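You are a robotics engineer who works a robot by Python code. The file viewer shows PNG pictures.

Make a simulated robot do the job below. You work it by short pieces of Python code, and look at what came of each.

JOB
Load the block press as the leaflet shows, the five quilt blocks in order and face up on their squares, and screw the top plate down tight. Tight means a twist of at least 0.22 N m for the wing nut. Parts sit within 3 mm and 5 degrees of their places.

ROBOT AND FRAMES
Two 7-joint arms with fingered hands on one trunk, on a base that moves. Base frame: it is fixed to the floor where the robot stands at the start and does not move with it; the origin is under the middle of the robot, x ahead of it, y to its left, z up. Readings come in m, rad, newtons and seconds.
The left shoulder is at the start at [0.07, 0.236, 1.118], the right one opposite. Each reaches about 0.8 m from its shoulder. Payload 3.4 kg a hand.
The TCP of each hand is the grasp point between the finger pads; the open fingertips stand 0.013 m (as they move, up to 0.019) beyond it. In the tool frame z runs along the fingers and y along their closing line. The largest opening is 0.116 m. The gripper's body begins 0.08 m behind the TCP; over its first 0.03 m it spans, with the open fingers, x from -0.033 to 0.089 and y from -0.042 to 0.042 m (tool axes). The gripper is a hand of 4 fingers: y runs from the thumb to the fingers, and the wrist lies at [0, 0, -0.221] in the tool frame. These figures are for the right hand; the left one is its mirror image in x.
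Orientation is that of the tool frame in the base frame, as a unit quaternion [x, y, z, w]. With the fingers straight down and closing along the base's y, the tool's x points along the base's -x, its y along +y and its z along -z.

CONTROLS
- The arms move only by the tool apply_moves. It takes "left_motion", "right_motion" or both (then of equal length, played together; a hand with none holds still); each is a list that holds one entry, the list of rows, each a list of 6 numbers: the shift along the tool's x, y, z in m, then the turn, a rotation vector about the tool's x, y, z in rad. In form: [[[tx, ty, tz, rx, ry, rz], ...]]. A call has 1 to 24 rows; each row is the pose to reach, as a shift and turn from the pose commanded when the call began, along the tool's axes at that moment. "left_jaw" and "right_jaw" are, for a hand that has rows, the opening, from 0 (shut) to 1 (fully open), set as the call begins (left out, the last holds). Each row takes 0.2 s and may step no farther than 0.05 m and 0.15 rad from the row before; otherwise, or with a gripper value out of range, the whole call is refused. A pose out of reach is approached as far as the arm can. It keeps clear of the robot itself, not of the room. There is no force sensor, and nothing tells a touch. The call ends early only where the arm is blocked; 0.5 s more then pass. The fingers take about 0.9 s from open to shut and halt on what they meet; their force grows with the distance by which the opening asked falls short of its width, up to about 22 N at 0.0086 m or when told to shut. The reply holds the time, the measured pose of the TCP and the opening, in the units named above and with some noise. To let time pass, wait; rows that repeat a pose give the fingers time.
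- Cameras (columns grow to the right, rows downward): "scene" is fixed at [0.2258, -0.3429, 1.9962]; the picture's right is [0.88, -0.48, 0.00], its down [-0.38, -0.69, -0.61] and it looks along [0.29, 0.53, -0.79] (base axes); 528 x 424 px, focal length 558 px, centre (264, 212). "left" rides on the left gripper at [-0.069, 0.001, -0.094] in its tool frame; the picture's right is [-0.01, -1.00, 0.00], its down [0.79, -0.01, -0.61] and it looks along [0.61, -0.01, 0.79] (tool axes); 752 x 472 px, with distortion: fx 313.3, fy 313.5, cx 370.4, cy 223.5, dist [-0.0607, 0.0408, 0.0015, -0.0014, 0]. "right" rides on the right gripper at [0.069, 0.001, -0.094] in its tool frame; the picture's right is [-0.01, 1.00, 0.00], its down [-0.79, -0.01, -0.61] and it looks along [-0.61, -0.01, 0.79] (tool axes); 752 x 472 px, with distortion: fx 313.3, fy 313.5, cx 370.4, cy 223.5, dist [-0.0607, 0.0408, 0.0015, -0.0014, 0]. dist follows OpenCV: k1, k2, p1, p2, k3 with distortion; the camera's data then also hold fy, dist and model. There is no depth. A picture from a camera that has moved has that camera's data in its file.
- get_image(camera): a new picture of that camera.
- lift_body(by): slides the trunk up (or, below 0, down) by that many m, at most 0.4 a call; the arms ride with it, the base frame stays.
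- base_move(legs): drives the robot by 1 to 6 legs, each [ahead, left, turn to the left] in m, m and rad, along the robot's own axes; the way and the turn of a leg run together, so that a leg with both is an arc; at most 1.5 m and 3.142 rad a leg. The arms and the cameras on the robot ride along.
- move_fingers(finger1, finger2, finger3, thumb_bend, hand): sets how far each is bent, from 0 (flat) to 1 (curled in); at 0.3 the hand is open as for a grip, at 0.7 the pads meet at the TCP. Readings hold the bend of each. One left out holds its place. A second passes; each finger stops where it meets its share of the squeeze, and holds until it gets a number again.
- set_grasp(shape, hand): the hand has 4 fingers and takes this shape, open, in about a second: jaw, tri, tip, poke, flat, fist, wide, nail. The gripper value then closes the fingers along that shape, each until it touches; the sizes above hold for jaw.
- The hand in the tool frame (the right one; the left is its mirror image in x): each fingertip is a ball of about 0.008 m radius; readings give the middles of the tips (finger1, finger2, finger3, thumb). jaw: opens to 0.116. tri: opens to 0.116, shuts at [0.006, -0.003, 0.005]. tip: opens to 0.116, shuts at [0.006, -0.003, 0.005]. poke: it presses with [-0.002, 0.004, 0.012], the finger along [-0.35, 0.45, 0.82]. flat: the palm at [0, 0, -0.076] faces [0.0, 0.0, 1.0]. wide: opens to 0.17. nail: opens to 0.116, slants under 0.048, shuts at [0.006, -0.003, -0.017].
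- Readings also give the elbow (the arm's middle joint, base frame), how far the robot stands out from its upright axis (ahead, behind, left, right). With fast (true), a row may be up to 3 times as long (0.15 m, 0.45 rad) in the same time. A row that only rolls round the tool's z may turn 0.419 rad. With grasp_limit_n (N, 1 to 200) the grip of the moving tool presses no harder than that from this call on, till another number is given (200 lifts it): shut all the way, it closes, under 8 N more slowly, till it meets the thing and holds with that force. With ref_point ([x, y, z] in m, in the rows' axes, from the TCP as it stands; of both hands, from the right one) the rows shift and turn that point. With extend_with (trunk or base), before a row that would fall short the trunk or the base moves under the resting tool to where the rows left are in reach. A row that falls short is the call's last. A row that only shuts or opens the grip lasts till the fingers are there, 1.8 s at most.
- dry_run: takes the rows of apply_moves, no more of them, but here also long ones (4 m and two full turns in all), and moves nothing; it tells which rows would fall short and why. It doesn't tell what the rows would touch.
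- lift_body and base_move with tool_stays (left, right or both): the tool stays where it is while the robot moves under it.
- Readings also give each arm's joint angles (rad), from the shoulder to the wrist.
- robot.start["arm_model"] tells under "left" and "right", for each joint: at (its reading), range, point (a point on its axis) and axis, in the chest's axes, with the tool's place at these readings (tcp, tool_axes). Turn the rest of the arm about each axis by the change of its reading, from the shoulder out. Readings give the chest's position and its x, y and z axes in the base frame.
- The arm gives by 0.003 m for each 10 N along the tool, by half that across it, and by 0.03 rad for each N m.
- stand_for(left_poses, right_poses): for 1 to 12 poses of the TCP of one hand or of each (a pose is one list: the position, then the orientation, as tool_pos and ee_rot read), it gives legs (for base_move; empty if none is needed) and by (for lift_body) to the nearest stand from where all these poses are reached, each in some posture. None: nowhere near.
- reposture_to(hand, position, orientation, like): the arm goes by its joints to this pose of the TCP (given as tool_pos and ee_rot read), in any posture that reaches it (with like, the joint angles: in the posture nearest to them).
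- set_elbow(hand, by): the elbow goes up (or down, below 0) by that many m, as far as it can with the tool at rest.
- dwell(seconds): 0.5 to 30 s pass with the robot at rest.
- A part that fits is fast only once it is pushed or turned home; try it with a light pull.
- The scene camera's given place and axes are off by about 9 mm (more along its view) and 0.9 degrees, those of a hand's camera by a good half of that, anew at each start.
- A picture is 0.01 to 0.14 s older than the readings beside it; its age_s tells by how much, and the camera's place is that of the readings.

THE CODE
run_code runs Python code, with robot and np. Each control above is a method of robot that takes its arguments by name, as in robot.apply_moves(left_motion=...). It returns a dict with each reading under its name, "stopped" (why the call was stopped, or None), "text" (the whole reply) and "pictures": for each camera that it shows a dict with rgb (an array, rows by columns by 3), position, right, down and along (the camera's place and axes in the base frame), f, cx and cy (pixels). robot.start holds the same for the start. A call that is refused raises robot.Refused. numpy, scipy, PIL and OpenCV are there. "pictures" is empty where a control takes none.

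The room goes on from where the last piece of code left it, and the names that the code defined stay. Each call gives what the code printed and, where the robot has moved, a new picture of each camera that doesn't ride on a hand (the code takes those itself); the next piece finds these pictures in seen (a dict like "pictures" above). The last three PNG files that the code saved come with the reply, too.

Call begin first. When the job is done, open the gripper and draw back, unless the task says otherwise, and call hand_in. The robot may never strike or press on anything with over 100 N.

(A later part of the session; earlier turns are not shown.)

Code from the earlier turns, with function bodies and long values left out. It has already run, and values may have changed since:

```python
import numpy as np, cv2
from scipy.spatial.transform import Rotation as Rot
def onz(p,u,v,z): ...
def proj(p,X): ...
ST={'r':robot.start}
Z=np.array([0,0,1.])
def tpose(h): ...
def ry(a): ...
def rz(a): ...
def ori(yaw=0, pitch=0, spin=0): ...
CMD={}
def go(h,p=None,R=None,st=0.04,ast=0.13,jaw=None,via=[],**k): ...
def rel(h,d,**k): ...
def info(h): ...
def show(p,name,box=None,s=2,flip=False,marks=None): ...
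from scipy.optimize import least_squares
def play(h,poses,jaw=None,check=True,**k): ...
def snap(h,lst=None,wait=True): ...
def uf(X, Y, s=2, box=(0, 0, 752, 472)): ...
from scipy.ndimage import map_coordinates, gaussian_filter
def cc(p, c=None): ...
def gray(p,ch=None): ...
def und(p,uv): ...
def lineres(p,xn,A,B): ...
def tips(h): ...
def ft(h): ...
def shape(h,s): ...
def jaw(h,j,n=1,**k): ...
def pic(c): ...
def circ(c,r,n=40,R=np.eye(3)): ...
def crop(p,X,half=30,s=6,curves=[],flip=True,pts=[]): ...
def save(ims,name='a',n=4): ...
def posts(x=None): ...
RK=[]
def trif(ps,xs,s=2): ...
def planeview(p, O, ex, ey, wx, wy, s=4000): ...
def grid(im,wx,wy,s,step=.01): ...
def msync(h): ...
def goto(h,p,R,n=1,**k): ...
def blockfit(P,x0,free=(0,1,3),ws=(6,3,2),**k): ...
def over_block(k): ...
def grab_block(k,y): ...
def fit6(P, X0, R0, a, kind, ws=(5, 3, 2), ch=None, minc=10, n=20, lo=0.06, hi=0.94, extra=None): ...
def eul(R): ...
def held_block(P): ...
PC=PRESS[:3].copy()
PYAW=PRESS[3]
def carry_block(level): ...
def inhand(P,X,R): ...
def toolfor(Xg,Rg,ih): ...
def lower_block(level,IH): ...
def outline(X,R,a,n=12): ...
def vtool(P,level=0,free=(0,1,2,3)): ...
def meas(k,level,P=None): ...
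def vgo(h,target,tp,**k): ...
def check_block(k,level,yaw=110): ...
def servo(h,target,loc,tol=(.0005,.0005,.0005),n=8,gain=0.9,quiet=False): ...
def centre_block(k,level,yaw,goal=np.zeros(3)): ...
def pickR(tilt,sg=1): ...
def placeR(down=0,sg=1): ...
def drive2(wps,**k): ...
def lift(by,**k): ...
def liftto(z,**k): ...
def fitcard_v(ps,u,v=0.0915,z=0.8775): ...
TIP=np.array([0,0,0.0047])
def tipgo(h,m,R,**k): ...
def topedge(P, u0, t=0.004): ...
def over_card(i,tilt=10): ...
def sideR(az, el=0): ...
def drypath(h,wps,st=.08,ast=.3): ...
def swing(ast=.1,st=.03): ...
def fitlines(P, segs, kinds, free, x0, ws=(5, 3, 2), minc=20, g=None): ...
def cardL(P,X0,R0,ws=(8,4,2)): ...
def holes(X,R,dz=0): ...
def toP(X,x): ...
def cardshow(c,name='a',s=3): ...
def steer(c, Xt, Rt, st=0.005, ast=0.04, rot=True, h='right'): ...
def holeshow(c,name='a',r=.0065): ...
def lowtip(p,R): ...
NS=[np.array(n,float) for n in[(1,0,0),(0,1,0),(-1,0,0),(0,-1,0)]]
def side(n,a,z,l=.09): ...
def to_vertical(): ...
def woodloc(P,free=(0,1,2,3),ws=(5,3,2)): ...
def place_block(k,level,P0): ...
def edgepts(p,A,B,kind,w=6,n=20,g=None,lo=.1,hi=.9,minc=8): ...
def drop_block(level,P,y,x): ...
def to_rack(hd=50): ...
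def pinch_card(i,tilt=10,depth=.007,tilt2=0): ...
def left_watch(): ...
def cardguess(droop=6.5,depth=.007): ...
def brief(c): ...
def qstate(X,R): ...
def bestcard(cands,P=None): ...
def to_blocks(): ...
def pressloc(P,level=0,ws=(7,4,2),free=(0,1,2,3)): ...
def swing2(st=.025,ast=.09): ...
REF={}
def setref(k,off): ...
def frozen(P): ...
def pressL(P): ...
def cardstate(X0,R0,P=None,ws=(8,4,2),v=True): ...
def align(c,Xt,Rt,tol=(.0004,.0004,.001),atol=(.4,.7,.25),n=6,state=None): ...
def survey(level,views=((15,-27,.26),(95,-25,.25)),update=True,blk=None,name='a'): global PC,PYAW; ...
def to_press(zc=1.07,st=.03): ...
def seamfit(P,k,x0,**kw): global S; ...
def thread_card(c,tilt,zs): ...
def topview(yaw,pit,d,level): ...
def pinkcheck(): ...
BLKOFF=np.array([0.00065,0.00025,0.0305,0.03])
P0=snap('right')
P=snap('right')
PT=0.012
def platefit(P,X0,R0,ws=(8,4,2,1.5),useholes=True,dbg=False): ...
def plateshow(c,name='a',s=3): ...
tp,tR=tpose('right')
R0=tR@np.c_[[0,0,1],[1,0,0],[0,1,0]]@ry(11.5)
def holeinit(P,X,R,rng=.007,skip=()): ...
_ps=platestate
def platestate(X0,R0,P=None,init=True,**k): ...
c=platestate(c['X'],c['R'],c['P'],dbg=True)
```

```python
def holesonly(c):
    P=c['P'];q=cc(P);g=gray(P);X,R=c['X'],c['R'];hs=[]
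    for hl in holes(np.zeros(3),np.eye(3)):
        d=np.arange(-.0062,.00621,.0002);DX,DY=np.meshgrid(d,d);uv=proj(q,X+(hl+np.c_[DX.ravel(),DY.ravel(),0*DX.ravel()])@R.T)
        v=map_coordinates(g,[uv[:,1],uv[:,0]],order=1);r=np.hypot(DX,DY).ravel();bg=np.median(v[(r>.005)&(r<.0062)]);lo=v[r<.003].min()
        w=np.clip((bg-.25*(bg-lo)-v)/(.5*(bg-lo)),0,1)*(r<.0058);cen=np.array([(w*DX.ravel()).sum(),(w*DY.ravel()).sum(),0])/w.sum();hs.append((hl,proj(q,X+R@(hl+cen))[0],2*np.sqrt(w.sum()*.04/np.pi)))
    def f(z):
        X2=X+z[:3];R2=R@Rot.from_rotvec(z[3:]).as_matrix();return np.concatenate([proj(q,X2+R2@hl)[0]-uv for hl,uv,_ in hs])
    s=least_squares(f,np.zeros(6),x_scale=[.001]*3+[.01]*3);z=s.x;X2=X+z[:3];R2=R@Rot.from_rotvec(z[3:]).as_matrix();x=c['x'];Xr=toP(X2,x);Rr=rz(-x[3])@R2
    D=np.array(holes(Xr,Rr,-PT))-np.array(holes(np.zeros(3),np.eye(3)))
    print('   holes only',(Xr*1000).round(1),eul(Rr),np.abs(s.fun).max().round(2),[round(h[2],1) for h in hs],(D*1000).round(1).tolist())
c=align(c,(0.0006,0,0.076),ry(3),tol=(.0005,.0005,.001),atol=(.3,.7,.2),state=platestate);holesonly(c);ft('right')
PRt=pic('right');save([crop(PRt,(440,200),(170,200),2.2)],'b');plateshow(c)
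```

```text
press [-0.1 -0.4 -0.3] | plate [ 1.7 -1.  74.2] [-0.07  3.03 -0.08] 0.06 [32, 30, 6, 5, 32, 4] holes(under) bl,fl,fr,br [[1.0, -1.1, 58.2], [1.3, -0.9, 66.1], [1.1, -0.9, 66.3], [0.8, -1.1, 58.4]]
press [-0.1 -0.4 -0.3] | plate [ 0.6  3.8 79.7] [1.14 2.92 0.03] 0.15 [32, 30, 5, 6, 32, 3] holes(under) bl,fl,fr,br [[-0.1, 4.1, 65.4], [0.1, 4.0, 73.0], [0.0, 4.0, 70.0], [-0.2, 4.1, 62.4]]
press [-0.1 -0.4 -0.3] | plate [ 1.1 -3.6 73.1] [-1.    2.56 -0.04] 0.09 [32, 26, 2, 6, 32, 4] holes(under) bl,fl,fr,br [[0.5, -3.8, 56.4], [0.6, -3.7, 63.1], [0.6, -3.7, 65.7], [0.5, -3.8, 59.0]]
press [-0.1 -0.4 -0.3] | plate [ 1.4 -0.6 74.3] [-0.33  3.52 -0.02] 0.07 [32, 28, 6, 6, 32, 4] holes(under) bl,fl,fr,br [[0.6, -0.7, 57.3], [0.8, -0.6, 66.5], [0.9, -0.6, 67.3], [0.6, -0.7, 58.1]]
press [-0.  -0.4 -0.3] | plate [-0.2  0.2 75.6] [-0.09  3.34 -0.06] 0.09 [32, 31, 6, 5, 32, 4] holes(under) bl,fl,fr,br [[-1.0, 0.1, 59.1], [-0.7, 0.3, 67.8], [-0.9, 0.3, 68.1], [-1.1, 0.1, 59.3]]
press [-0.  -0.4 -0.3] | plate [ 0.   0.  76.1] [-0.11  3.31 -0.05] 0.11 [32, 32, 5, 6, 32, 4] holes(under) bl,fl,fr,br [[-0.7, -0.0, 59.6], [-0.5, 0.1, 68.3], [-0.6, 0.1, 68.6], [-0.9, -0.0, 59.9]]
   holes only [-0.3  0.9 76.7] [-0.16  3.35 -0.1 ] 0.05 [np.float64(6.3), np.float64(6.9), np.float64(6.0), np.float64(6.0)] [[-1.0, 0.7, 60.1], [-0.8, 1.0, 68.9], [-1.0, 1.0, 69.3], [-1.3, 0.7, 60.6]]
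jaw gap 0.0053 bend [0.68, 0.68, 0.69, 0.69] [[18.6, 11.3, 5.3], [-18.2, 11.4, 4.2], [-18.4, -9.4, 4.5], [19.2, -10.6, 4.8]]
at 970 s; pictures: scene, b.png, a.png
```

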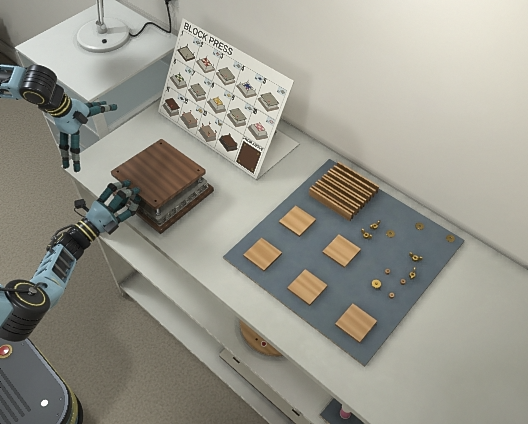

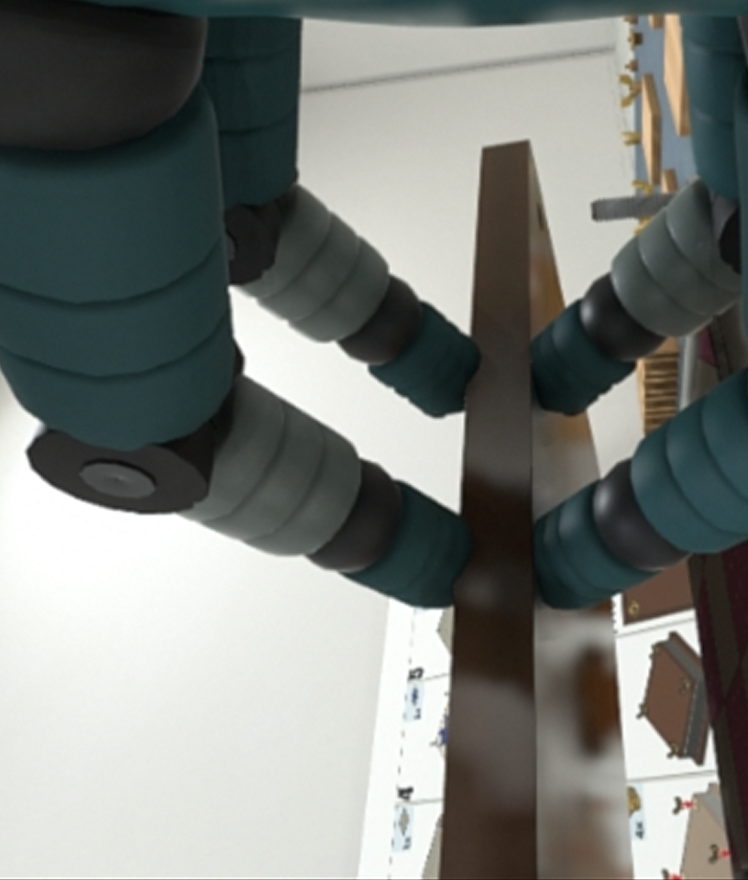

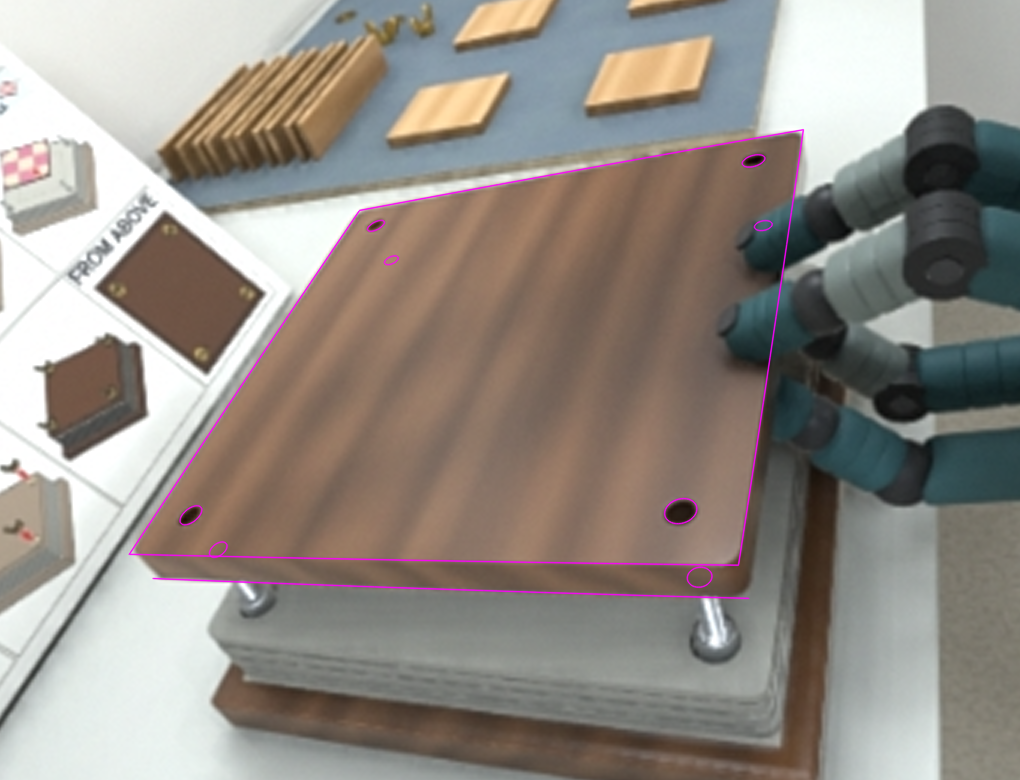

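```python
def holesonly(c):
    P=c['P'];q=cc(P);g=gray(P);X,R=c['X'],c['R']
    for it in range(2):
        hs=[]
        for hl in holes(np.zeros(3),np.eye(3)):
            d=np.arange(-.0062,.00621,.0002);DX,DY=np.meshgrid(d,d);uv=proj(q,X+(hl+np.c_[DX.ravel(),DY.ravel(),0*DX.ravel()])@R.T)
            v=map_coordinates(g,[uv[:,1],uv[:,0]],order=1);r=np.hypot(DX,DY).ravel();bg=np.median(v[(r>.005)&(r<.0062)]);lo=v[r<.003].min()
            w=np.clip((bg-.25*(bg-lo)-v)/(.5*(bg-lo)),0,1)*(r<.0058);cen=np.array([(w*DX.ravel()).sum(),(w*DY.ravel()).sum(),0])/w.sum();hs.append((hl,proj(q,X+R@(hl+cen))[0]))
        def f(z):
            X2=X+z[:3];R2=R@Rot.from_rotvec(z[3:]).as_matrix();return np.concatenate([proj(q,X2+R2@hl)[0]-uv for hl,uv in hs])
        s=least_squares(f,np.zeros(6),x_scale=[.001]*3+[.01]*3);z=s.x;X=X+z[:3];R=R@Rot.from_rotvec(z[3:]).as_matrix()
    return X,R,np.abs(s.fun).max()
def pstate(X0,R0,P=None):
    c=platestate(X0,R0,P,v=False);X,R,e=holesonly(c);w=0.65 if e<0.25 else 0;dv=(X-c['X'])*1000
    c['X']=c['X']+w*(X-c['X']);c['R']=c['R']@Rot.from_rotvec(w*Rot.from_matrix(c['R'].T@R).as_rotvec()).as_matrix();x=c['x']
    c['Xr']=toP(c['X'],x);c['Rr']=rz(-x[3])@c['R'];c['D']=np.array(holes(c['Xr'],c['Rr'],-PT))-np.array(holes(np.zeros(3),np.eye(3)))
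    print('press',((x[:2]-PC[:2])*1000).round(1),'plate',(c['Xr']*1000).round(1),eul(c['Rr']),'diff',dv.round(1),round(e,2),(c['D']*1000).round(1).tolist());return c
c=pstate(c['X'],c['R'])
c=align(c,(0.0008,0,0.0738),ry(3.3),tol=(.00035,.00035,.001),atol=(.4,.7,.2),state=pstate)
X,R=steer(c,(0.0008,0,0.0690),ry(3.3),rot=False,st=.002);c=pstate(X,R);ft('right');info('right')
```

```text
press [-0.1 -0.4] plate [-0.2  0.4 76.4] [-0.15  3.35 -0.11] diff [-0.3  0.7  0.5] 0.03 [[-0.9, 0.3, 59.8], [-0.6, 0.6, 68.6], [-0.9, 0.6, 69.0], [-1.1, 0.3, 60.2]]
press [-0.1 -0.4] plate [ 1.  -0.3 74. ] [-0.14  3.34 -0.07] diff [-0.3  0.7  0.5] 0.14 [[0.3, -0.4, 57.4], [0.5, -0.2, 66.2], [0.4, -0.2, 66.6], [0.1, -0.4, 57.8]]
press [-0.  -0.4] plate [ 0.7  0.3 70.4] [-0.39  3.34 -0.25] diff [-0.4  0.8  0.6] 0.02 [[0.2, -0.1, 53.5], [0.4, 0.6, 62.3], [-0.2, 0.6, 63.3], [-0.4, -0.1, 54.5]]
jaw gap 0.0054 bend [0.68, 0.68, 0.69, 0.69] [[18.6, 11.3, 5.3], [-18.2, 11.4, 4.2], [-18.4, -9.4, 4.5], [17.5, -10.5, 5.2]]
right pos [0.558  0.4745 0.8683] err [-0.2108  0.6255  0.388 ] roterr [-0.24  0.01 -0.16] gap 0.0054 q [0.642, 0.422, -1.447, 1.166, -1.283, -1.058, 2.297] elb [0.152 0.304 1.016] chest 1.222
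at 973 s; pictures: scene
```

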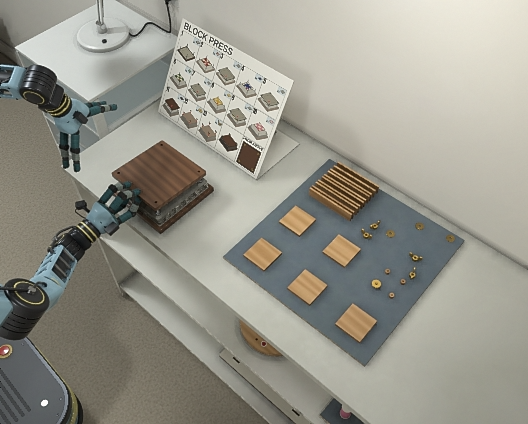

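```python
for i in range(3):
    rel('right',(0,-0.0001,-.0022),check=False);c=pstate(c['X']-[0,0,.002],c['R'])
    if eul(c['Rr'])[1]<2.3 or abs(eul(c['Rr'])[0])>1.0: print('catch?');break
ft('right');info('right');PRt=pic('right');save([crop(PRt,(440,200),(170,200),2.2)],'b')
```

```text
press [ 0.1 -0.3] plate [ 0.9  0.9 68.2] [-0.33  3.07 -0.08] diff [-0.4  0.8  0.6] 0.05 [[0.2, 0.7, 51.8], [0.4, 0.9, 59.8], [0.3, 0.9, 60.7], [0.1, 0.7, 52.7]]
press [ 0.1 -0.3] plate [ 0.8  0.4 65.9] [-0.33  3.02 -0.12] diff [-0.4  0.8  0.6] 0.06 [[0.2, 0.2, 49.6], [0.4, 0.5, 57.5], [0.1, 0.5, 58.3], [-0.1, 0.2, 50.4]]
press [ 0.1 -0.3] plate [ 0.8  1.  64. ] [-0.22  2.59  0.02] diff [-0.3  0.8  0.6] 0.03 [[0.2, 1.0, 48.4], [0.3, 0.9, 55.2], [0.4, 0.9, 55.7], [0.2, 1.0, 49.0]]
jaw gap 0.0054 bend [0.68, 0.68, 0.69, 0.69] [[18.6, 11.3, 5.3], [-18.2, 11.4, 4.2], [-18.4, -9.4, 4.5], [17.5, -10.5, 5.2]]
right pos [0.5584 0.4759 0.8604] err [ 0.1143  2.4035 -0.912 ] roterr [-0.29  0.09 -0.11] gap 0.0054 q [0.639, 0.4, -1.454, 1.119, -1.3, -1.059, 2.33] elb [0.151 0.31  1.015] chest 1.222
at 976 s; pictures: scene, b.png
```

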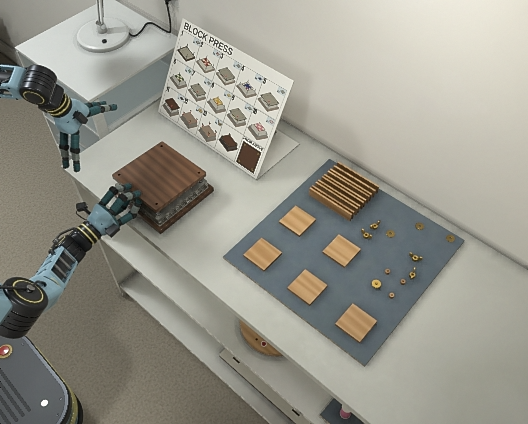

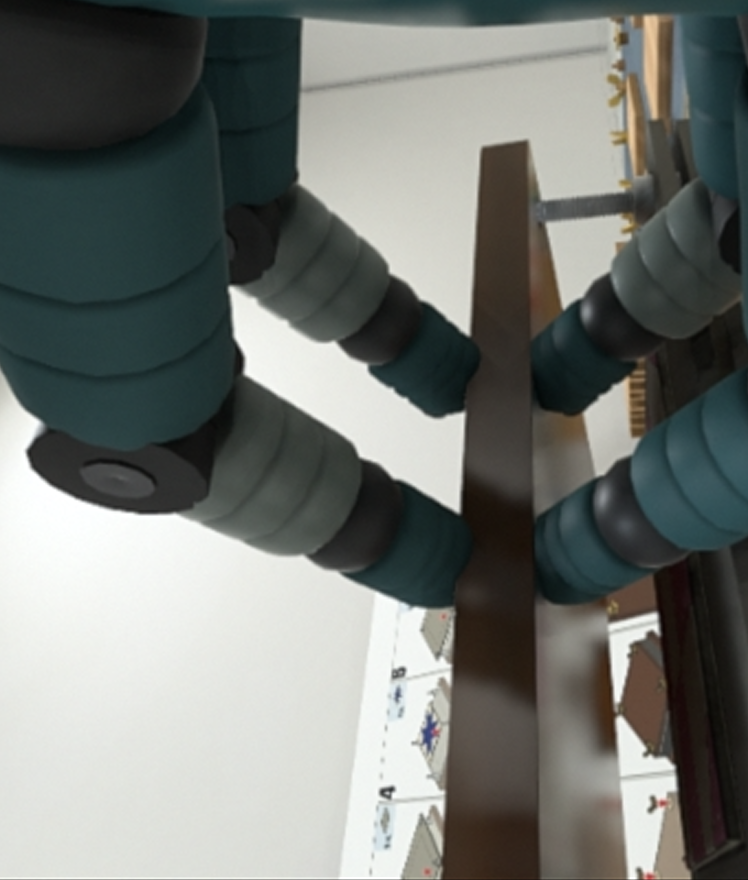

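```python
for d in((0,-.0005,-.002),(0,0,-.0018)):
    rel('right',d,check=False);c=pstate(c['X']-[0,0,.002],c['R']);ft('right')
info('right');PRt=pic('right');save([crop(PRt,(440,200),(170,200),2.2)],'b')
```

```text
press [-0.  -0.4] plate [ 0.8  0.1 61.2] [-0.32  3.    0.04] diff [-0.7  2.   1.8] 0.32 [[-0.0, 0.1, 44.9], [0.2, 0.0, 52.8], [0.3, 0.0, 53.6], [0.1, 0.1, 45.7]]
jaw gap 0.0054 bend [0.68, 0.68, 0.69, 0.69] [[18.6, 11.3, 5.3], [-18.2, 11.4, 4.2], [-18.4, -9.4, 4.5], [17.5, -10.5, 5.2]]
press [ 0.  -0.4] plate [ 0.9 -1.1 59.5] [-0.33  3.17  0.01] diff [ 0.7 -2.8 -1.7] 0.76 [[0.0, -1.2, 42.9], [0.3, -1.2, 51.2], [0.3, -1.2, 52.1], [0.1, -1.2, 43.8]]
jaw gap 0.0054 bend [0.68, 0.68, 0.69, 0.69] [[18.6, 11.3, 5.3], [-18.2, 11.4, 4.2], [-18.4, -9.4, 4.5], [17.5, -10.5, 5.2]]
right pos [0.5584 0.4738 0.8569] err [ 0.182   0.7505 -0.612 ] roterr [-0.33  0.15 -0.16] gap 0.0054 q [0.637, 0.398, -1.456, 1.107, -1.307, -1.061, 2.34] elb [0.156 0.311 1.009] chest 1.222
at 978 s; pictures: scene, b.png
```

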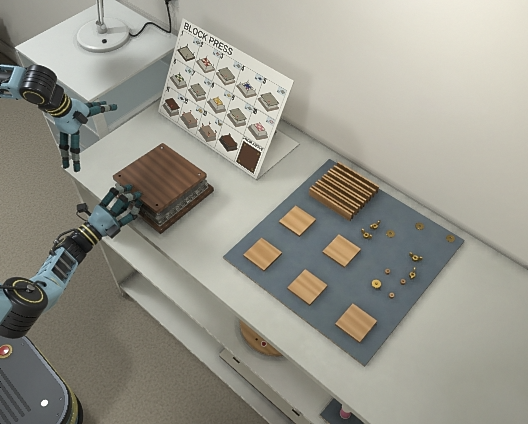

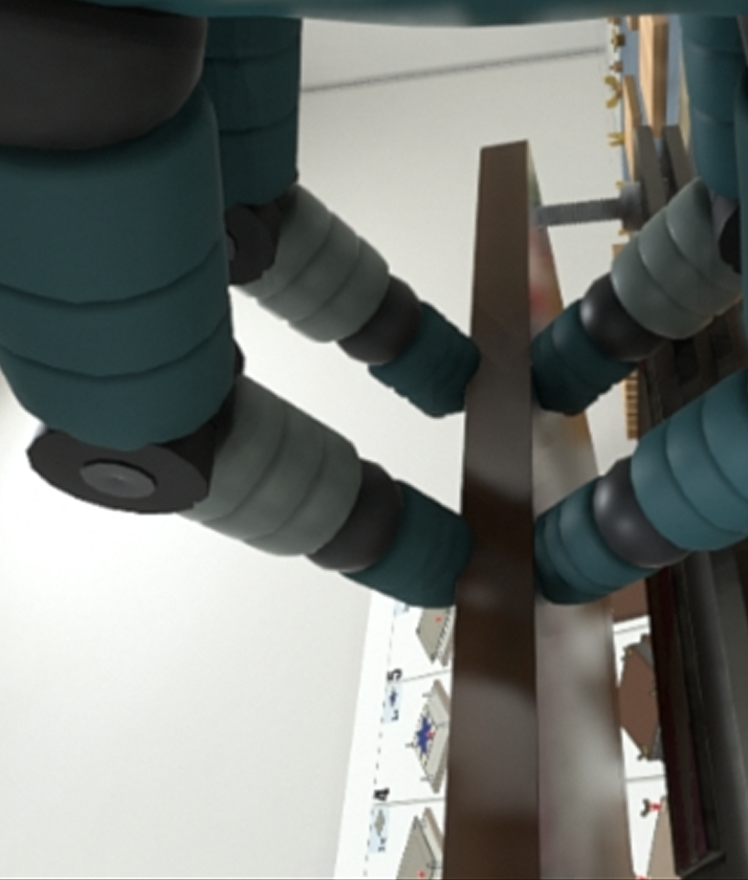

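```python
def pq(c,dz=0.002):
    c=platestate(c['X']-[0,0,dz],c['R'],init=False,useholes=False);return c
p0,R0=CMD['right'];play('right',[(p0,R0),(p0+[-.001,0,0],R0),(p0+[-.003,0,0],R0)],jaw=0.12,check=False);c=pq(c);ft('right')
rel('right',(-.003,0,-.002),st=.002,check=False);c=pq(c)
rel('right',(-.004,0,-.003),st=.002,check=False);c=pq(c)
rel('right',(-.025,0,-.003),st=.004);P=snap('left');save([crop(P,PC+[0,0,.04],(170,130),3)]);PRt=pic('right');save([crop(PRt,(400,220),(200,200),1.8)],'b')
```

```text
press [ 0.1 -0.4 -0.3] | plate [ 1.2 -1.5 53.2] [0.25 6.84 0.14] 0.04 [32, 4, 6, 3, 32, 0] holes(under) bl,fl,fr,br [[-0.9, -1.3, 32.7], [0.2, -1.6, 50.5], [0.5, -1.6, 49.9], [-0.6, -1.3, 32.0]]
jaw gap 0.0137 bend [0.65, 0.65, 0.65, 0.65] [[18.7, 15.3, 5.7], [-19.3, 14.9, 3.6], [-19.2, -14.9, 4.7], [17.8, -14.8, 4.5]]
press [ 0.1 -0.3 -0.3] | plate [ 1.2 -1.3 53.2] [0.29 6.86 0.17] 0.03 [32, 4, 7, 5, 32, 0] holes(under) bl,fl,fr,br [[-0.9, -1.0, 32.7], [0.2, -1.5, 50.6], [0.5, -1.5, 49.9], [-0.6, -1.0, 32.0]]
press [ 0.1 -0.4 -0.3] | plate [ 4.  -3.6 47.1] [-0.4   4.63 -0.43] 0.05 [32, 2, 5, 6, 32, 0] holes(under) bl,fl,fr,br [[3.3, -4.3, 28.5], [3.8, -3.1, 40.6], [2.7, -3.1, 41.7], [2.2, -4.2, 29.6]]
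at 986 s; pictures: scene, a.png, b.png
```

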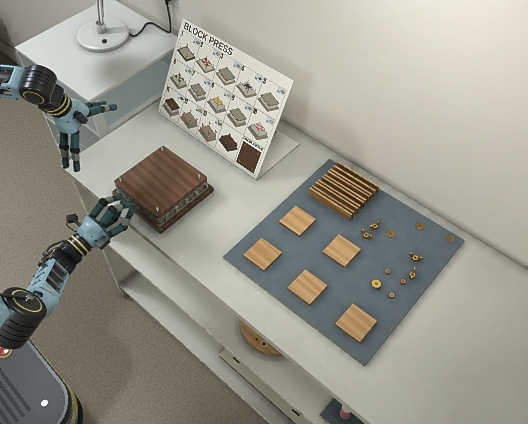

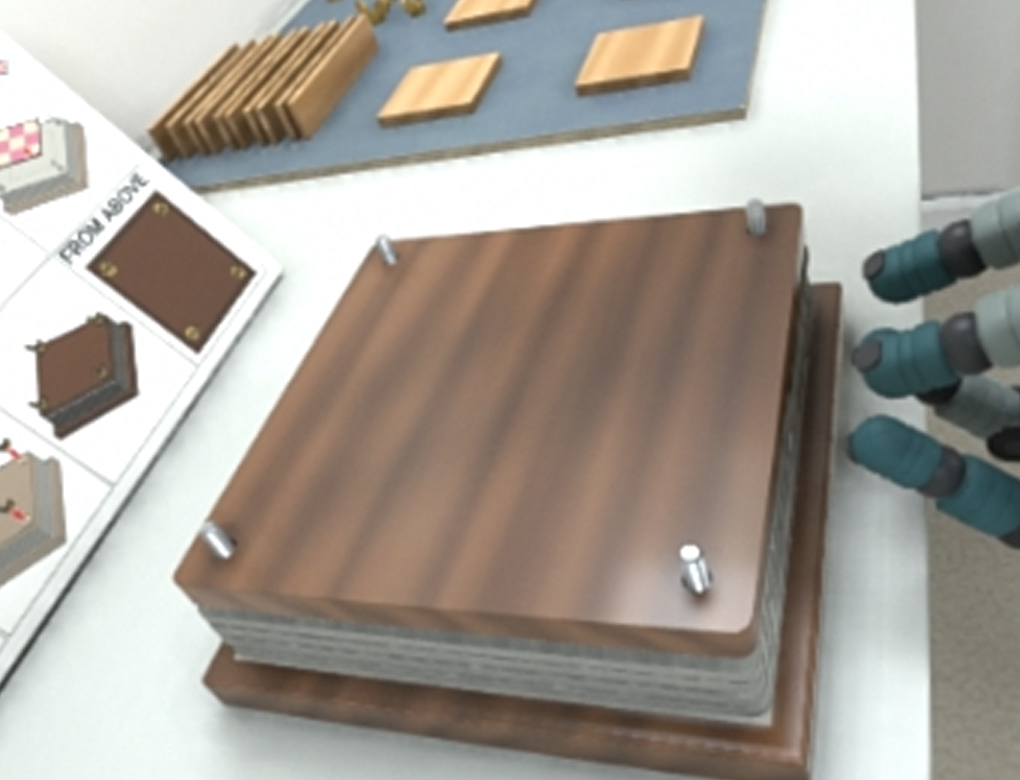

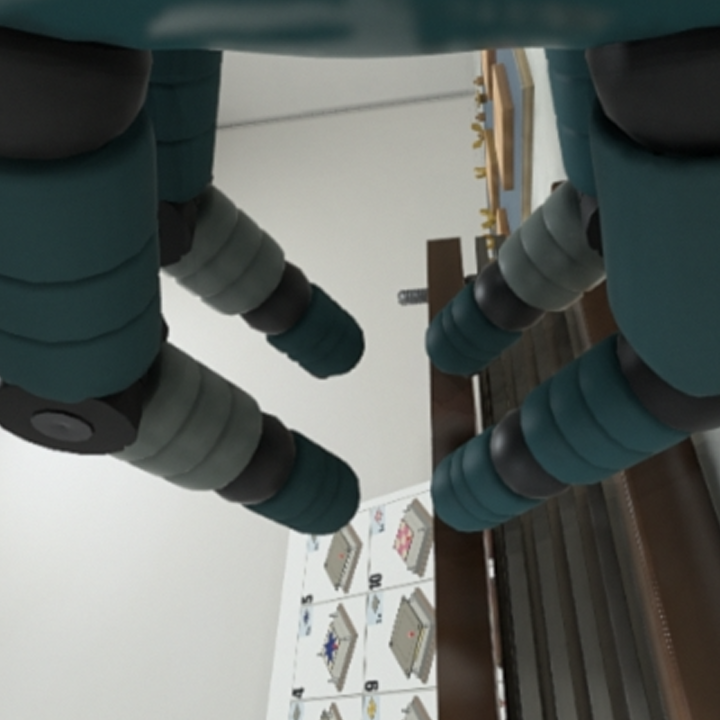

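```python
c=platestate(PC+[0,0,.043],rz(PYAW),P,init=False,useholes=False);PLATE=c
go('left',(0.26,0.93,1.15),ori(0,0,180),via=[((0.50,0.72,1.05),None),((0.36,0.85,1.10),ori(-20,0,180))])
go('right',(0.485,0.475,0.85),placeR(0));jaw('right',0.8)
GV=[]
for p,az in(((0.488,0.56,0.822),0),((0.488,0.56,0.808),0),((0.482,0.445,0.808),32),((0.482,0.445,0.822),32)):
    go('right',p,sideR(az,0),st=.025);snap('right',GV);info('right')
def gapview(P,s=6000,half=.0570):
    im=planeview(P,PC+rz(PYAW)@[-half,0,0],-rz(PYAW)[:,1],(0,0,-1),(-.1,.1),(-.036,.004),s).astype(float)
    im=(255*np.clip(im/160,0,1)**.65).astype(np.uint8)
    for v in(-.057,.057):
        for z in np.arange(0,.034,.0069): cv2.drawMarker(im,(int((v+.1)*s),int((.036-z-.005)*s)),(0,255,0),cv2.MARKER_TRIANGLE_DOWN,6,1)
    return im
save([gapview(P) for P in GV],n=1)
```

```text
press [ 0.2 -0.4 -0.3] | plate [-0.5  2.9 45.3] [-0.43  0.64 -0.65] 0.05 [32, 32, 5, 6, 32, 0] holes(under) bl,fl,fr,br [[0.2, 2.0, 31.9], [0.2, 3.7, 33.6], [-1.5, 3.7, 34.7], [-1.5, 2.0, 33.1]]
right pos [0.4884 0.5599 0.8217] err [ 0.3622 -0.0613 -0.3   ] roterr [-0.25 -0.07  0.04] gap 0.0921 q [0.522, 0.29, -1.497, 1.22, -1.19, -1.155, 2.126] elb [0.13  0.341 0.988] chest 1.221
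right pos [0.4881 0.5604 0.8047] err [ 0.0889  0.3575 -3.3   ] roterr [-0.11  0.02  0.04] gap 0.0921 q [0.513, 0.25, -1.508, 1.129, -1.218, -1.152, 2.183] elb [0.13  0.352 0.986] chest 1.222
right pos [0.4827 0.4467 0.8059] err [ 0.6729  1.6526 -2.1   ] roterr [-0.22 -0.14 -0.2 ] gap 0.0921 q [0.894, 0.674, -2.047, 1.173, -1.658, -1.011, 3.002] elb [0.159 0.239 1.068] chest 1.221
right pos [0.4812 0.446  0.8209] err [-0.8309  1.0293 -1.1   ] roterr [-0.23 -0.02 -0.15] gap 0.0921 q [0.92, 0.723, -2.039, 1.262, -1.648, -0.986, 2.962] elb [0.157 0.227 1.077] chest 1.221
at 999 s; pictures: scene, a.png
```

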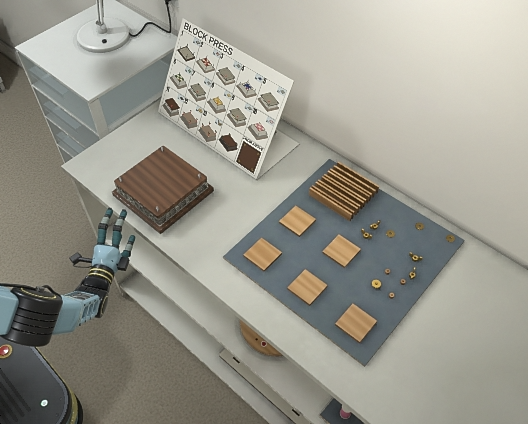

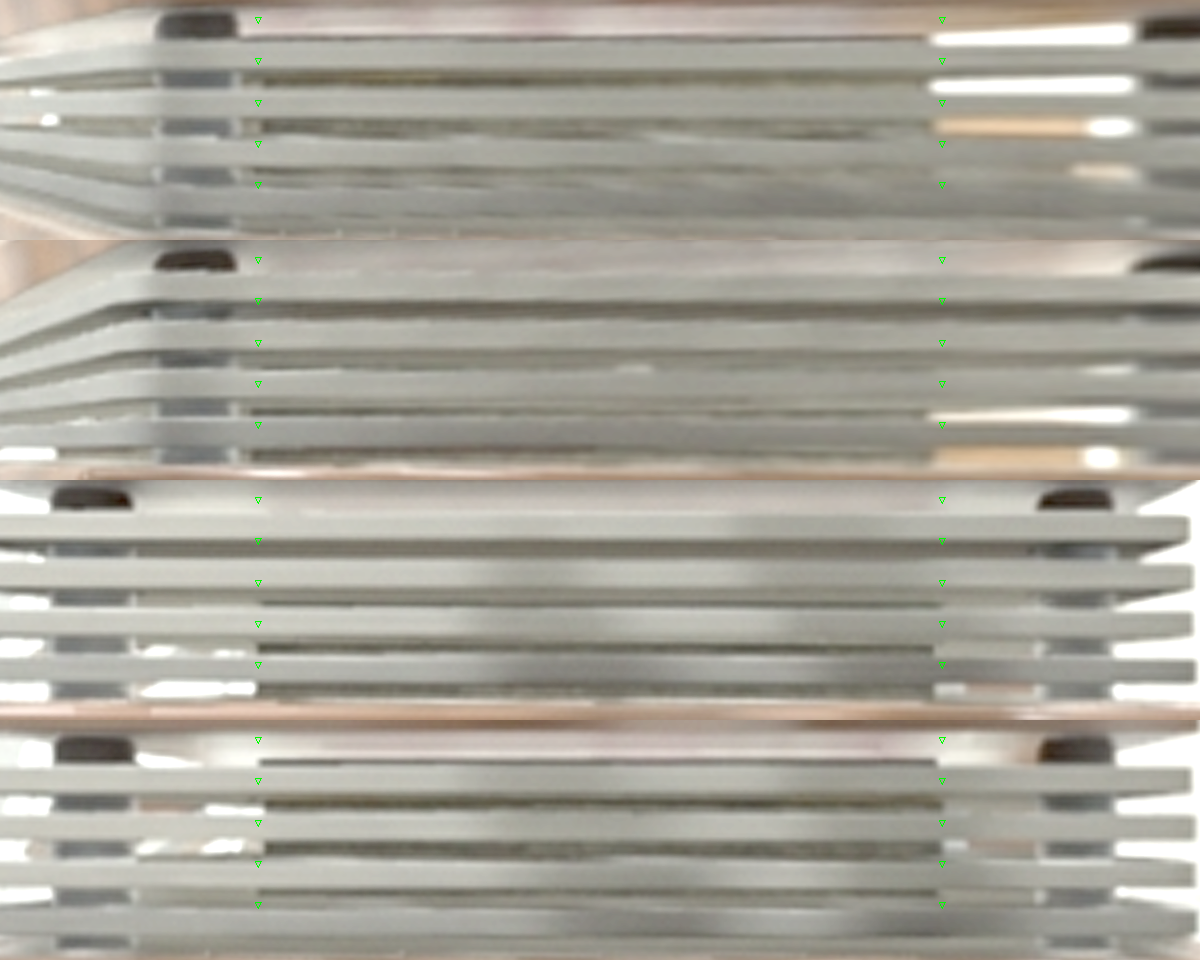

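```python
go('right',(0.485,0.46,0.92),sideR(0,10),jaw=0.8)
go('right',(0.36,0.36,1.12),ori(0),via=[((0.50,0.45,1.0),sideR(0,50)),((0.44,0.42,1.05),sideR(0,90))]);info('right')
drive2([(0.0,0.2,0),(0.15,-0.15,74),(0.212,-0.15,74)]);liftto(1.10);info('right');shape('right','wide')
NV=[]
for p,R in [((0.84,-0.10,0.93),ori(0,-10)),((0.90,-0.13,0.87),ori(0,0)),((0.98,-0.15,0.87),ori(0,0)),((0.90,-0.12,0.88),ori(70,0)),((0.80,-0.12,0.87),ori(10,15))]:
    go('right',p,R,via=[((0.72,0.0,1.0),ori(40))] if not NV else []);snap('right',NV);info('right')
show(NV[1],'a',flip=True,box=(76,0,676,390),s=2.3)
```

```text
right pos [0.3619 0.3618 1.119 ] err [ 1.8503  1.7565 -1.    ] roterr [-0.15 -0.21  0.04] gap 0.0922 q [1.618, 1.045, -1.251, 1.915, 1.714, -1.901, -0.737] elb [0.145 0.169 1.24 ] chest 1.222
base [ 0.21  -0.136 74.022]
chest 1.0982
right pos [0.5744 0.2059 0.999 ] err [0. 0. 0.] roterr [0. 0. 0.] gap 0.0922 q [1.62, 1.045, -1.25, 1.915, 1.716, -1.902, -0.737] elb [ 0.712 -0.042  1.119] chest 1.098
right pos [ 0.837  -0.1016  0.928 ] err [-2.973  -1.6078 -2.    ] roterr [ 0.05  0.24 -0.11] gap 0.1686 q [1.339, 2.124, -1.335, 1.696, 1.833, -1.703, -0.682] elb [ 0.658 -0.316  1.139] chest 1.102
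right pos [ 0.8988 -0.1302  0.8687] err [-1.2456 -0.247  -1.3   ] roterr [ 0.02  0.11 -0.08] gap 0.1686 q [1.328, 2.126, -1.508, 1.6, 1.695, -1.422, -0.813] elb [ 0.658 -0.316  1.134] chest 1.102
right pos [ 0.9783 -0.1491  0.8686] err [-1.6933  0.9081 -1.4   ] roterr [-0.11  0.02  0.04] gap 0.1686 q [1.314, 1.894, -1.492, 1.1, 1.719, -1.461, -1.082] elb [ 0.695 -0.268  1.117] chest 1.102
right pos [ 0.8976 -0.1187  0.878 ] err [-2.3528  1.3299 -2.    ] roterr [ 0.2  -0.16 -0.24] gap 0.1686 q [1.37, 2.11, -1.497, 1.613, 1.67, -1.461, -2.0] elb [ 0.664 -0.316  1.127] chest 1.103
right pos [ 0.7979 -0.1193  0.8667] err [-2.0822  0.7014 -3.3   ] roterr [ 0.02 -0.22 -0.08] gap 0.1686 q [1.375, 2.506, -1.58, 2.311, 1.382, -1.216, -0.597] elb [ 0.58  -0.38   1.139] chest 1.101
at 1033 s; pictures: scene, a.png
```

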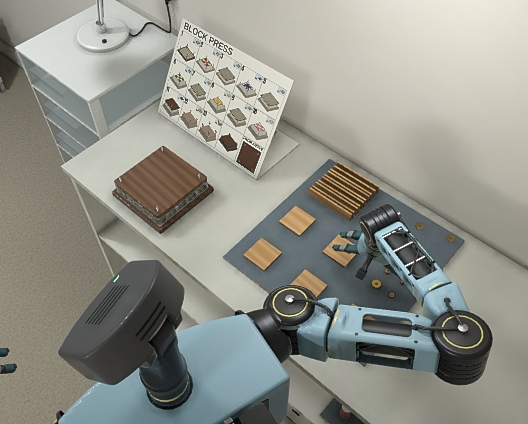

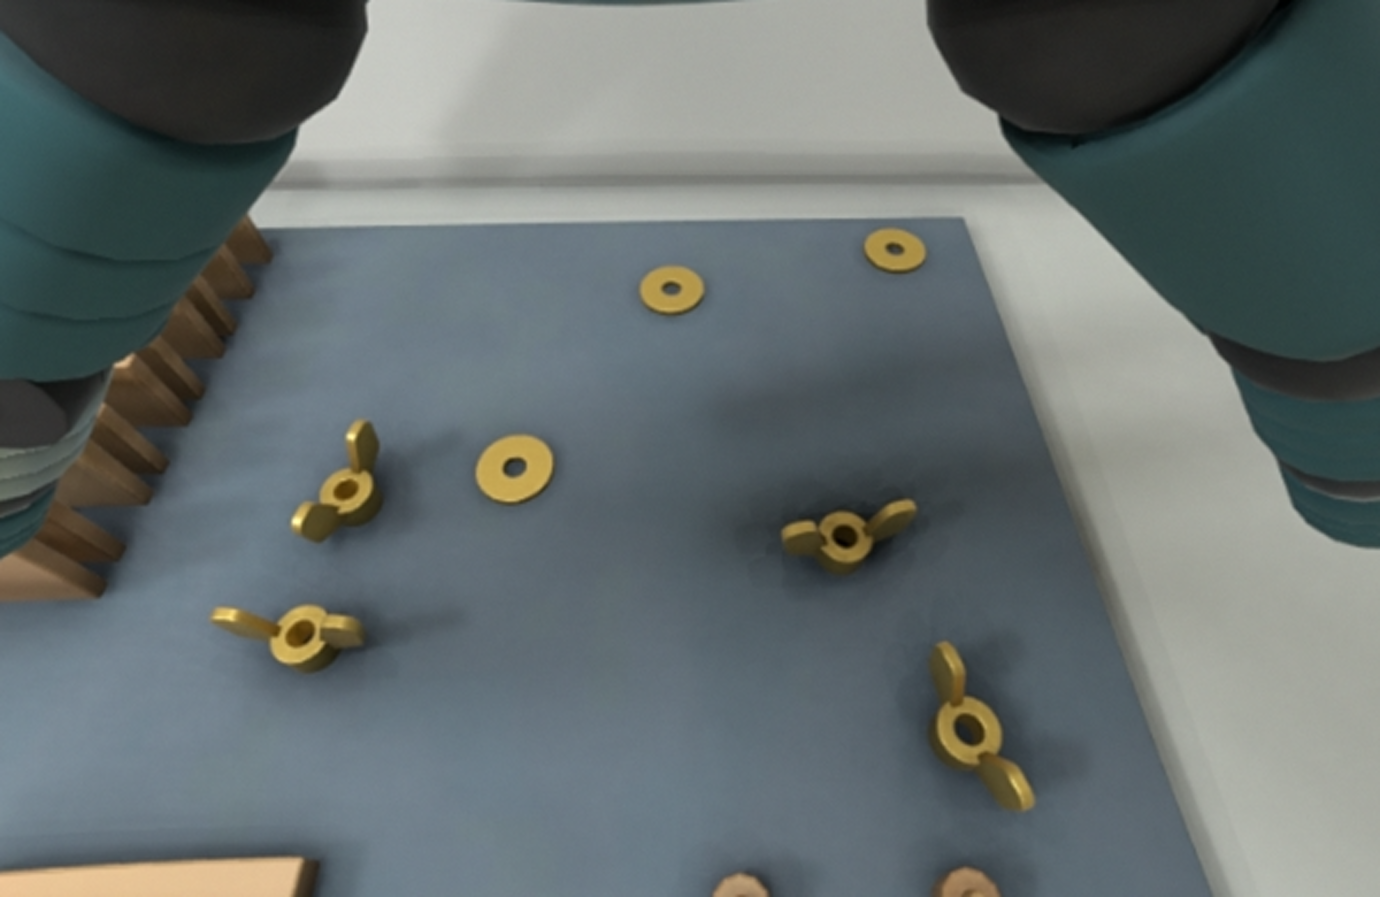

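```python
def circpts(q,g,c,r,R=np.eye(3),w=3,sign=1,n=48,minc=8,angs=None):
    # edge points along a circle; sign 1: bright inside
    t=np.linspace(0,2*np.pi,n,endpoint=False) if angs is None else angs;d=np.c_[np.cos(t),np.sin(t),0*t]@R.T
    uv=proj(q,c+r*d);tg=proj(q,c+r*d+1e-4*np.cross(R[:,2],d))-uv;m=np.c_[tg[:,1],-tg[:,0]];m/=np.linalg.norm(m,axis=1)[:,None]
    m*=np.sign(((proj(q,c+(r+1e-4)*d)-uv)*m).sum(1))[:,None];s=np.arange(-w-1,w+1.01,.25);out=[]
    for a_,b_,tt in zip(uv,m,t):
        pr=gaussian_filter(map_coordinates(g,[a_[1]+s*b_[1],a_[0]+s*b_[0]],order=1),1.5);f=sign*(np.roll(pr,3)-np.roll(pr,-3));f[:4]=0;f[-4:]=0;i=int(np.argmax(f))
        if f[i]<minc or i<5 or i>len(s)-6: continue
        den=f[i-1]-2*f[i]+f[i+1];o=.5*(f[i-1]-f[i+1])/den if den<0 else 0;out.append(a_+b_*(s[i]+.25*o))
    return np.array(out).reshape(-1,2)
def backp(q,uv,c,R=np.eye(3)):
    d=und(q,uv)@np.c_[q['right'],q['down'],q['along']].T;n=R[:,2];return q['position']+d*(((c-q['position'])@n)/(d@n))[:,None]
def fitcirc(ps,c0,r0,free=(0,1),ws=(5,3,2),ch=(1,.3,-1),sign=1,minc=8):
    x=np.r_[c0,r0].astype(float);free=list(free);qs=[cc(p) for p in ps];gs=[gray(p,ch) for p in ps]
    for w in ws:
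        obs=[circpts(q,g,x[:3],x[3],w=w,sign=sign,minc=minc) for q,g in zip(qs,gs)]
        def f(z):
            y=x.copy();y[free]=z;return np.concatenate([(np.linalg.norm(backp(q,o,y[:3])-y[:3],axis=1)-y[3])*1000 for q,o in zip(qs,obs) if len(o)])
        s=least_squares(f,x[free],loss='cauchy',f_scale=.2,x_scale=.001);x[free]=s.x
    return x,round(float(np.median(np.abs(s.fun))),2),[len(o) for o in obs]
WS={'w1':(0.9413,-0.0817,.7895),'w2':(1.0121,-0.126,.7895),'w3':(1.0319,-0.2072,.7895),'w4':(0.7861,-0.1396,.8005)}
for k,vs in(('w1',(0,1,2,3,4)),('w2',(1,2,3)),('w3',(1,2)),('w4',(0,4))):
    ps=[NV[i] for i in vs]+([RK[2]] if k=='w4' else []);x,e,n=fitcirc(ps,WS[k],.011,free=(0,1,2,3) if k in('w1','w4') else (0,1,3));print(k,x,e,n);WS[k]=x[:3]
NU={'n1':(0.8927,-0.0382,.7955),'n2':(0.9321,-0.0388,.7955),'n3':(0.9144,-0.1708,.7955),'n4':(0.8679,-0.1919,.7955)}
save([crop(NV[i],np.array(NU[k])+[0,0,.002],42,3.6) for i,k in((1,'n4'),(4,'n1'),(4,'n3'),(3,'n2'))]+[crop(NV[i],WS[k],42,3.6,[circ(WS[k],.011),circ(WS[k],.0035)]) for i,k in((2,'w1'),(2,'w2'),(4,'w1'),(0,'w4'))])
```

```text
w1 [ 0.9418 -0.0802  0.7896  0.011 ] 0.37 [47, 48, 48, 48, 48]
w2 [ 1.0133 -0.1248  0.7895  0.0111] 0.15 [48, 48, 48]
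w3 [ 1.0324 -0.2064  0.7895  0.0111] 0.06 [48, 48]
w4 [ 0.7863 -0.141   0.799   0.0112] 0.3 [48, 48, 48]
at 1033 s; pictures: a.png
```

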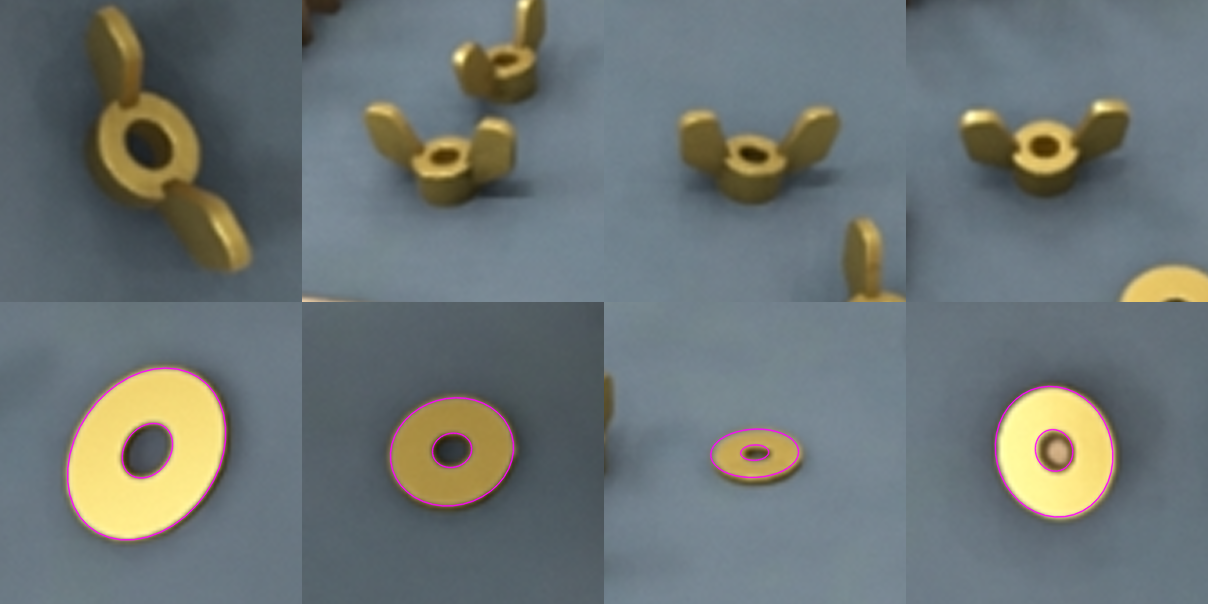

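```python
print('wall foot',onz(cc(NV[1]),*uf(700,186,2.3,(76,0,676,390)),0.781),onz(cc(NV[1]),*uf(700,176,2.3,(76,0,676,390)),0.781),'mat back',onz(cc(NV[1]),*uf(700,222,2.3,(76,0,676,390)),0.7877))
MAT=0.7877;NA=np.array([0.019,0,-0.0065])
def nailgo(p,R,**k): return go('right',np.array(p)-R@NA,R,**k)
def over_washer(k,R):
    w=WS[k];p=CMD['right'][0];go('right',(p[0],p[1],max(p[2],0.89)),None);nailgo((w[0],w[1],0.88),R)
    if ST['r']['right_shape']!='nail': shape('right','nail')
    jaw('right',0.285,grasp_limit_n=200);goto('right',np.array([w[0],w[1],w[2]+0.018])-R@NA,R,st=.02)
    P=snap('right');x,e,n=fitcirc([P],w,.0111,ws=(8,4,2));tp,tR=P['tool'];print('washer',x,e,n,'nail mid - washer',(tp+tR@NA-x[:3])*1000);ft('right');info('right');return P,x
P,x=over_washer('w1',ori(-90));save([crop(P,(376,200),(200,160),2.6,[circ(x[:3],.0111)])])
```

```text
wall foot [ 1.0816 -0.1361  0.781 ] [ 1.0884 -0.1362  0.781 ] mat back [ 1.0507 -0.1357  0.7877]
washer [ 0.942  -0.0818  0.7896  0.0111] 0.04 [48] nail mid - washer [-0.2406  1.5588 17.7802]
nail gap 0.0327 bend [0.63, 0.62, 0.62, 0.48] [[19.1, 23.5, -18.4], [-19.2, 25.2, -17.5], [-18.9, -23.4, -18.0], [17.5, -25.2, -16.8]]
right pos [ 0.9427 -0.0993  0.8005] err [ 0.88   -0.0891 -0.5737] roterr [ 0.04 -0.25 -0.21] gap 0.0327 q [1.272, 1.878, -1.639, 1.312, 1.756, -1.253, 0.693] elb [ 0.698 -0.266  1.112] chest 1.098
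at 1042 s; pictures: scene, a.png
```

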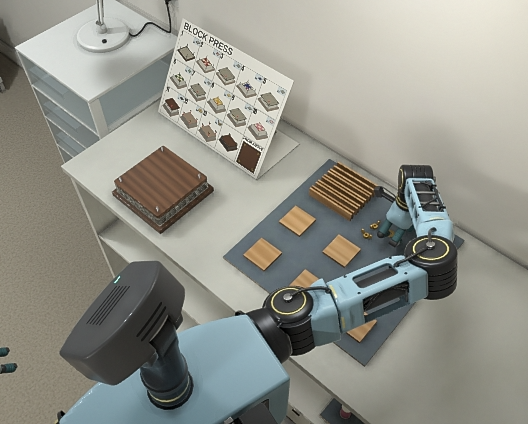

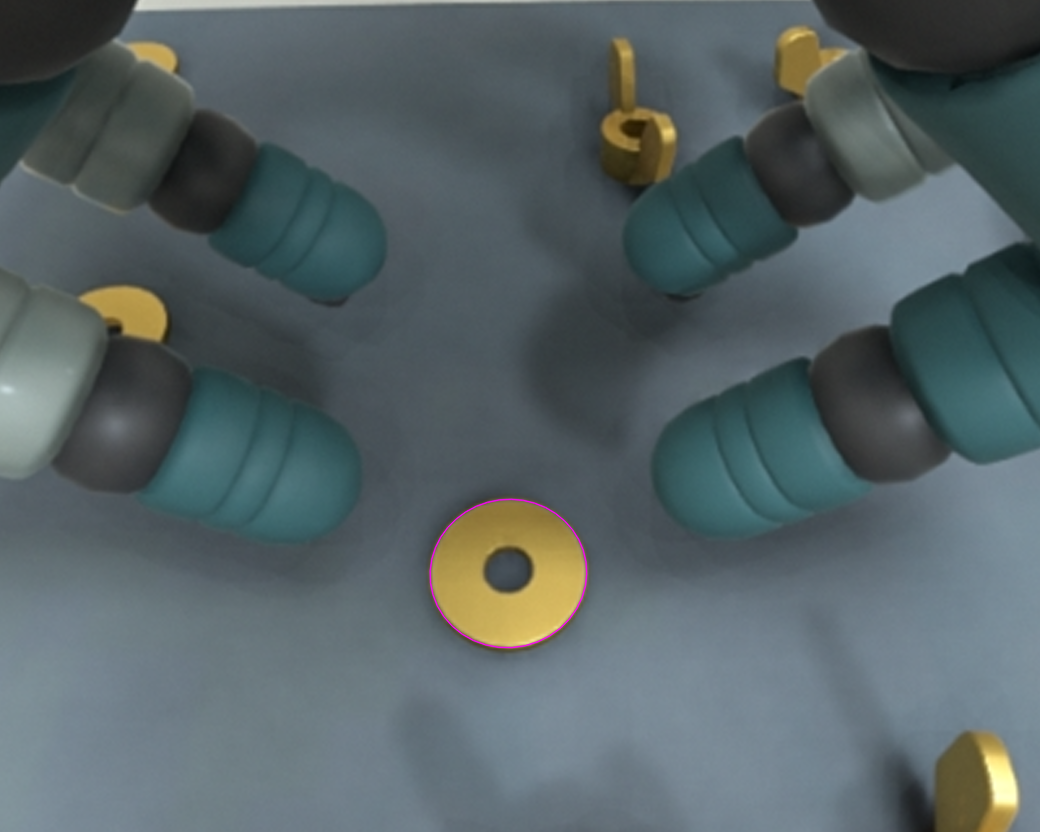

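```python
def wrel(P,w):
    x,e,n=fitcirc([P],w,.0111,ws=(6,3,2));y,e2,n2=fitcirc([P],x[:3],.01105,free=(0,1,2),ws=(2,));tp,tR=P['tool'];nm=tp+tR@NA
    print('  nail-washer',((nm-x[:3])*1000).round(2),'by size',((nm-y[:3])*1000).round(2),e2,n2,'tipz',(tips('right')[:,2]*1000).round(1),'cmd z',round((CMD['right'][0]+tR@NA-w)[2]*1000,2));return nm-x[:3],nm-y[:3]
w=WS['w1'];d=P['tool'][0]+P['tool'][1]@NA-x[:3]
rel('right',np.array([0,0,.003])-d,st=.006);P=snap('right');d,d2=wrel(P,w)
for i in range(5):
    rel('right',(-.7*d2[0],-.7*d2[1],-.0012),check=False);P=snap('right');d,d2=wrel(P,w)
save([crop(P,(376,200),(200,160),2.6)])
```

```text
nail-washer [ 0.25 -0.37  4.08] by size [ 0.27 -0.75  3.25] 0.03 [48] tipz [-18.4 -17.5 -18.  -16.8] cmd z 3.25
  nail-washer [ 0.3  -0.73  1.64] by size [ 0.31 -0.88  1.31] 0.04 [48] tipz [-18.4 -17.5 -18.  -16.8] cmd z 2.05
  nail-washer [0.44 0.78 0.07] by size [ 0.46  0.45 -0.59] 0.03 [48] tipz [-18.4 -17.5 -18.  -16.8] cmd z 0.86
  nail-washer [-0.6   0.63 -0.98] by size [-0.58  0.39 -1.45] 0.05 [48] tipz [-18.4 -17.5 -18.  -16.8] cmd z -0.35
  nail-washer [-0.54  0.4  -2.22] by size [-0.53  0.35 -2.32] 0.04 [48] tipz [-18.4 -17.5 -18.  -16.8] cmd z -1.55
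  nail-washer [-0.5   0.24 -3.47] by size [-0.51  0.31 -3.35] 0.03 [48] tipz [-18.4 -17.5 -18.  -16.8] cmd z -2.75
at 1049 s; pictures: scene, a.png
```

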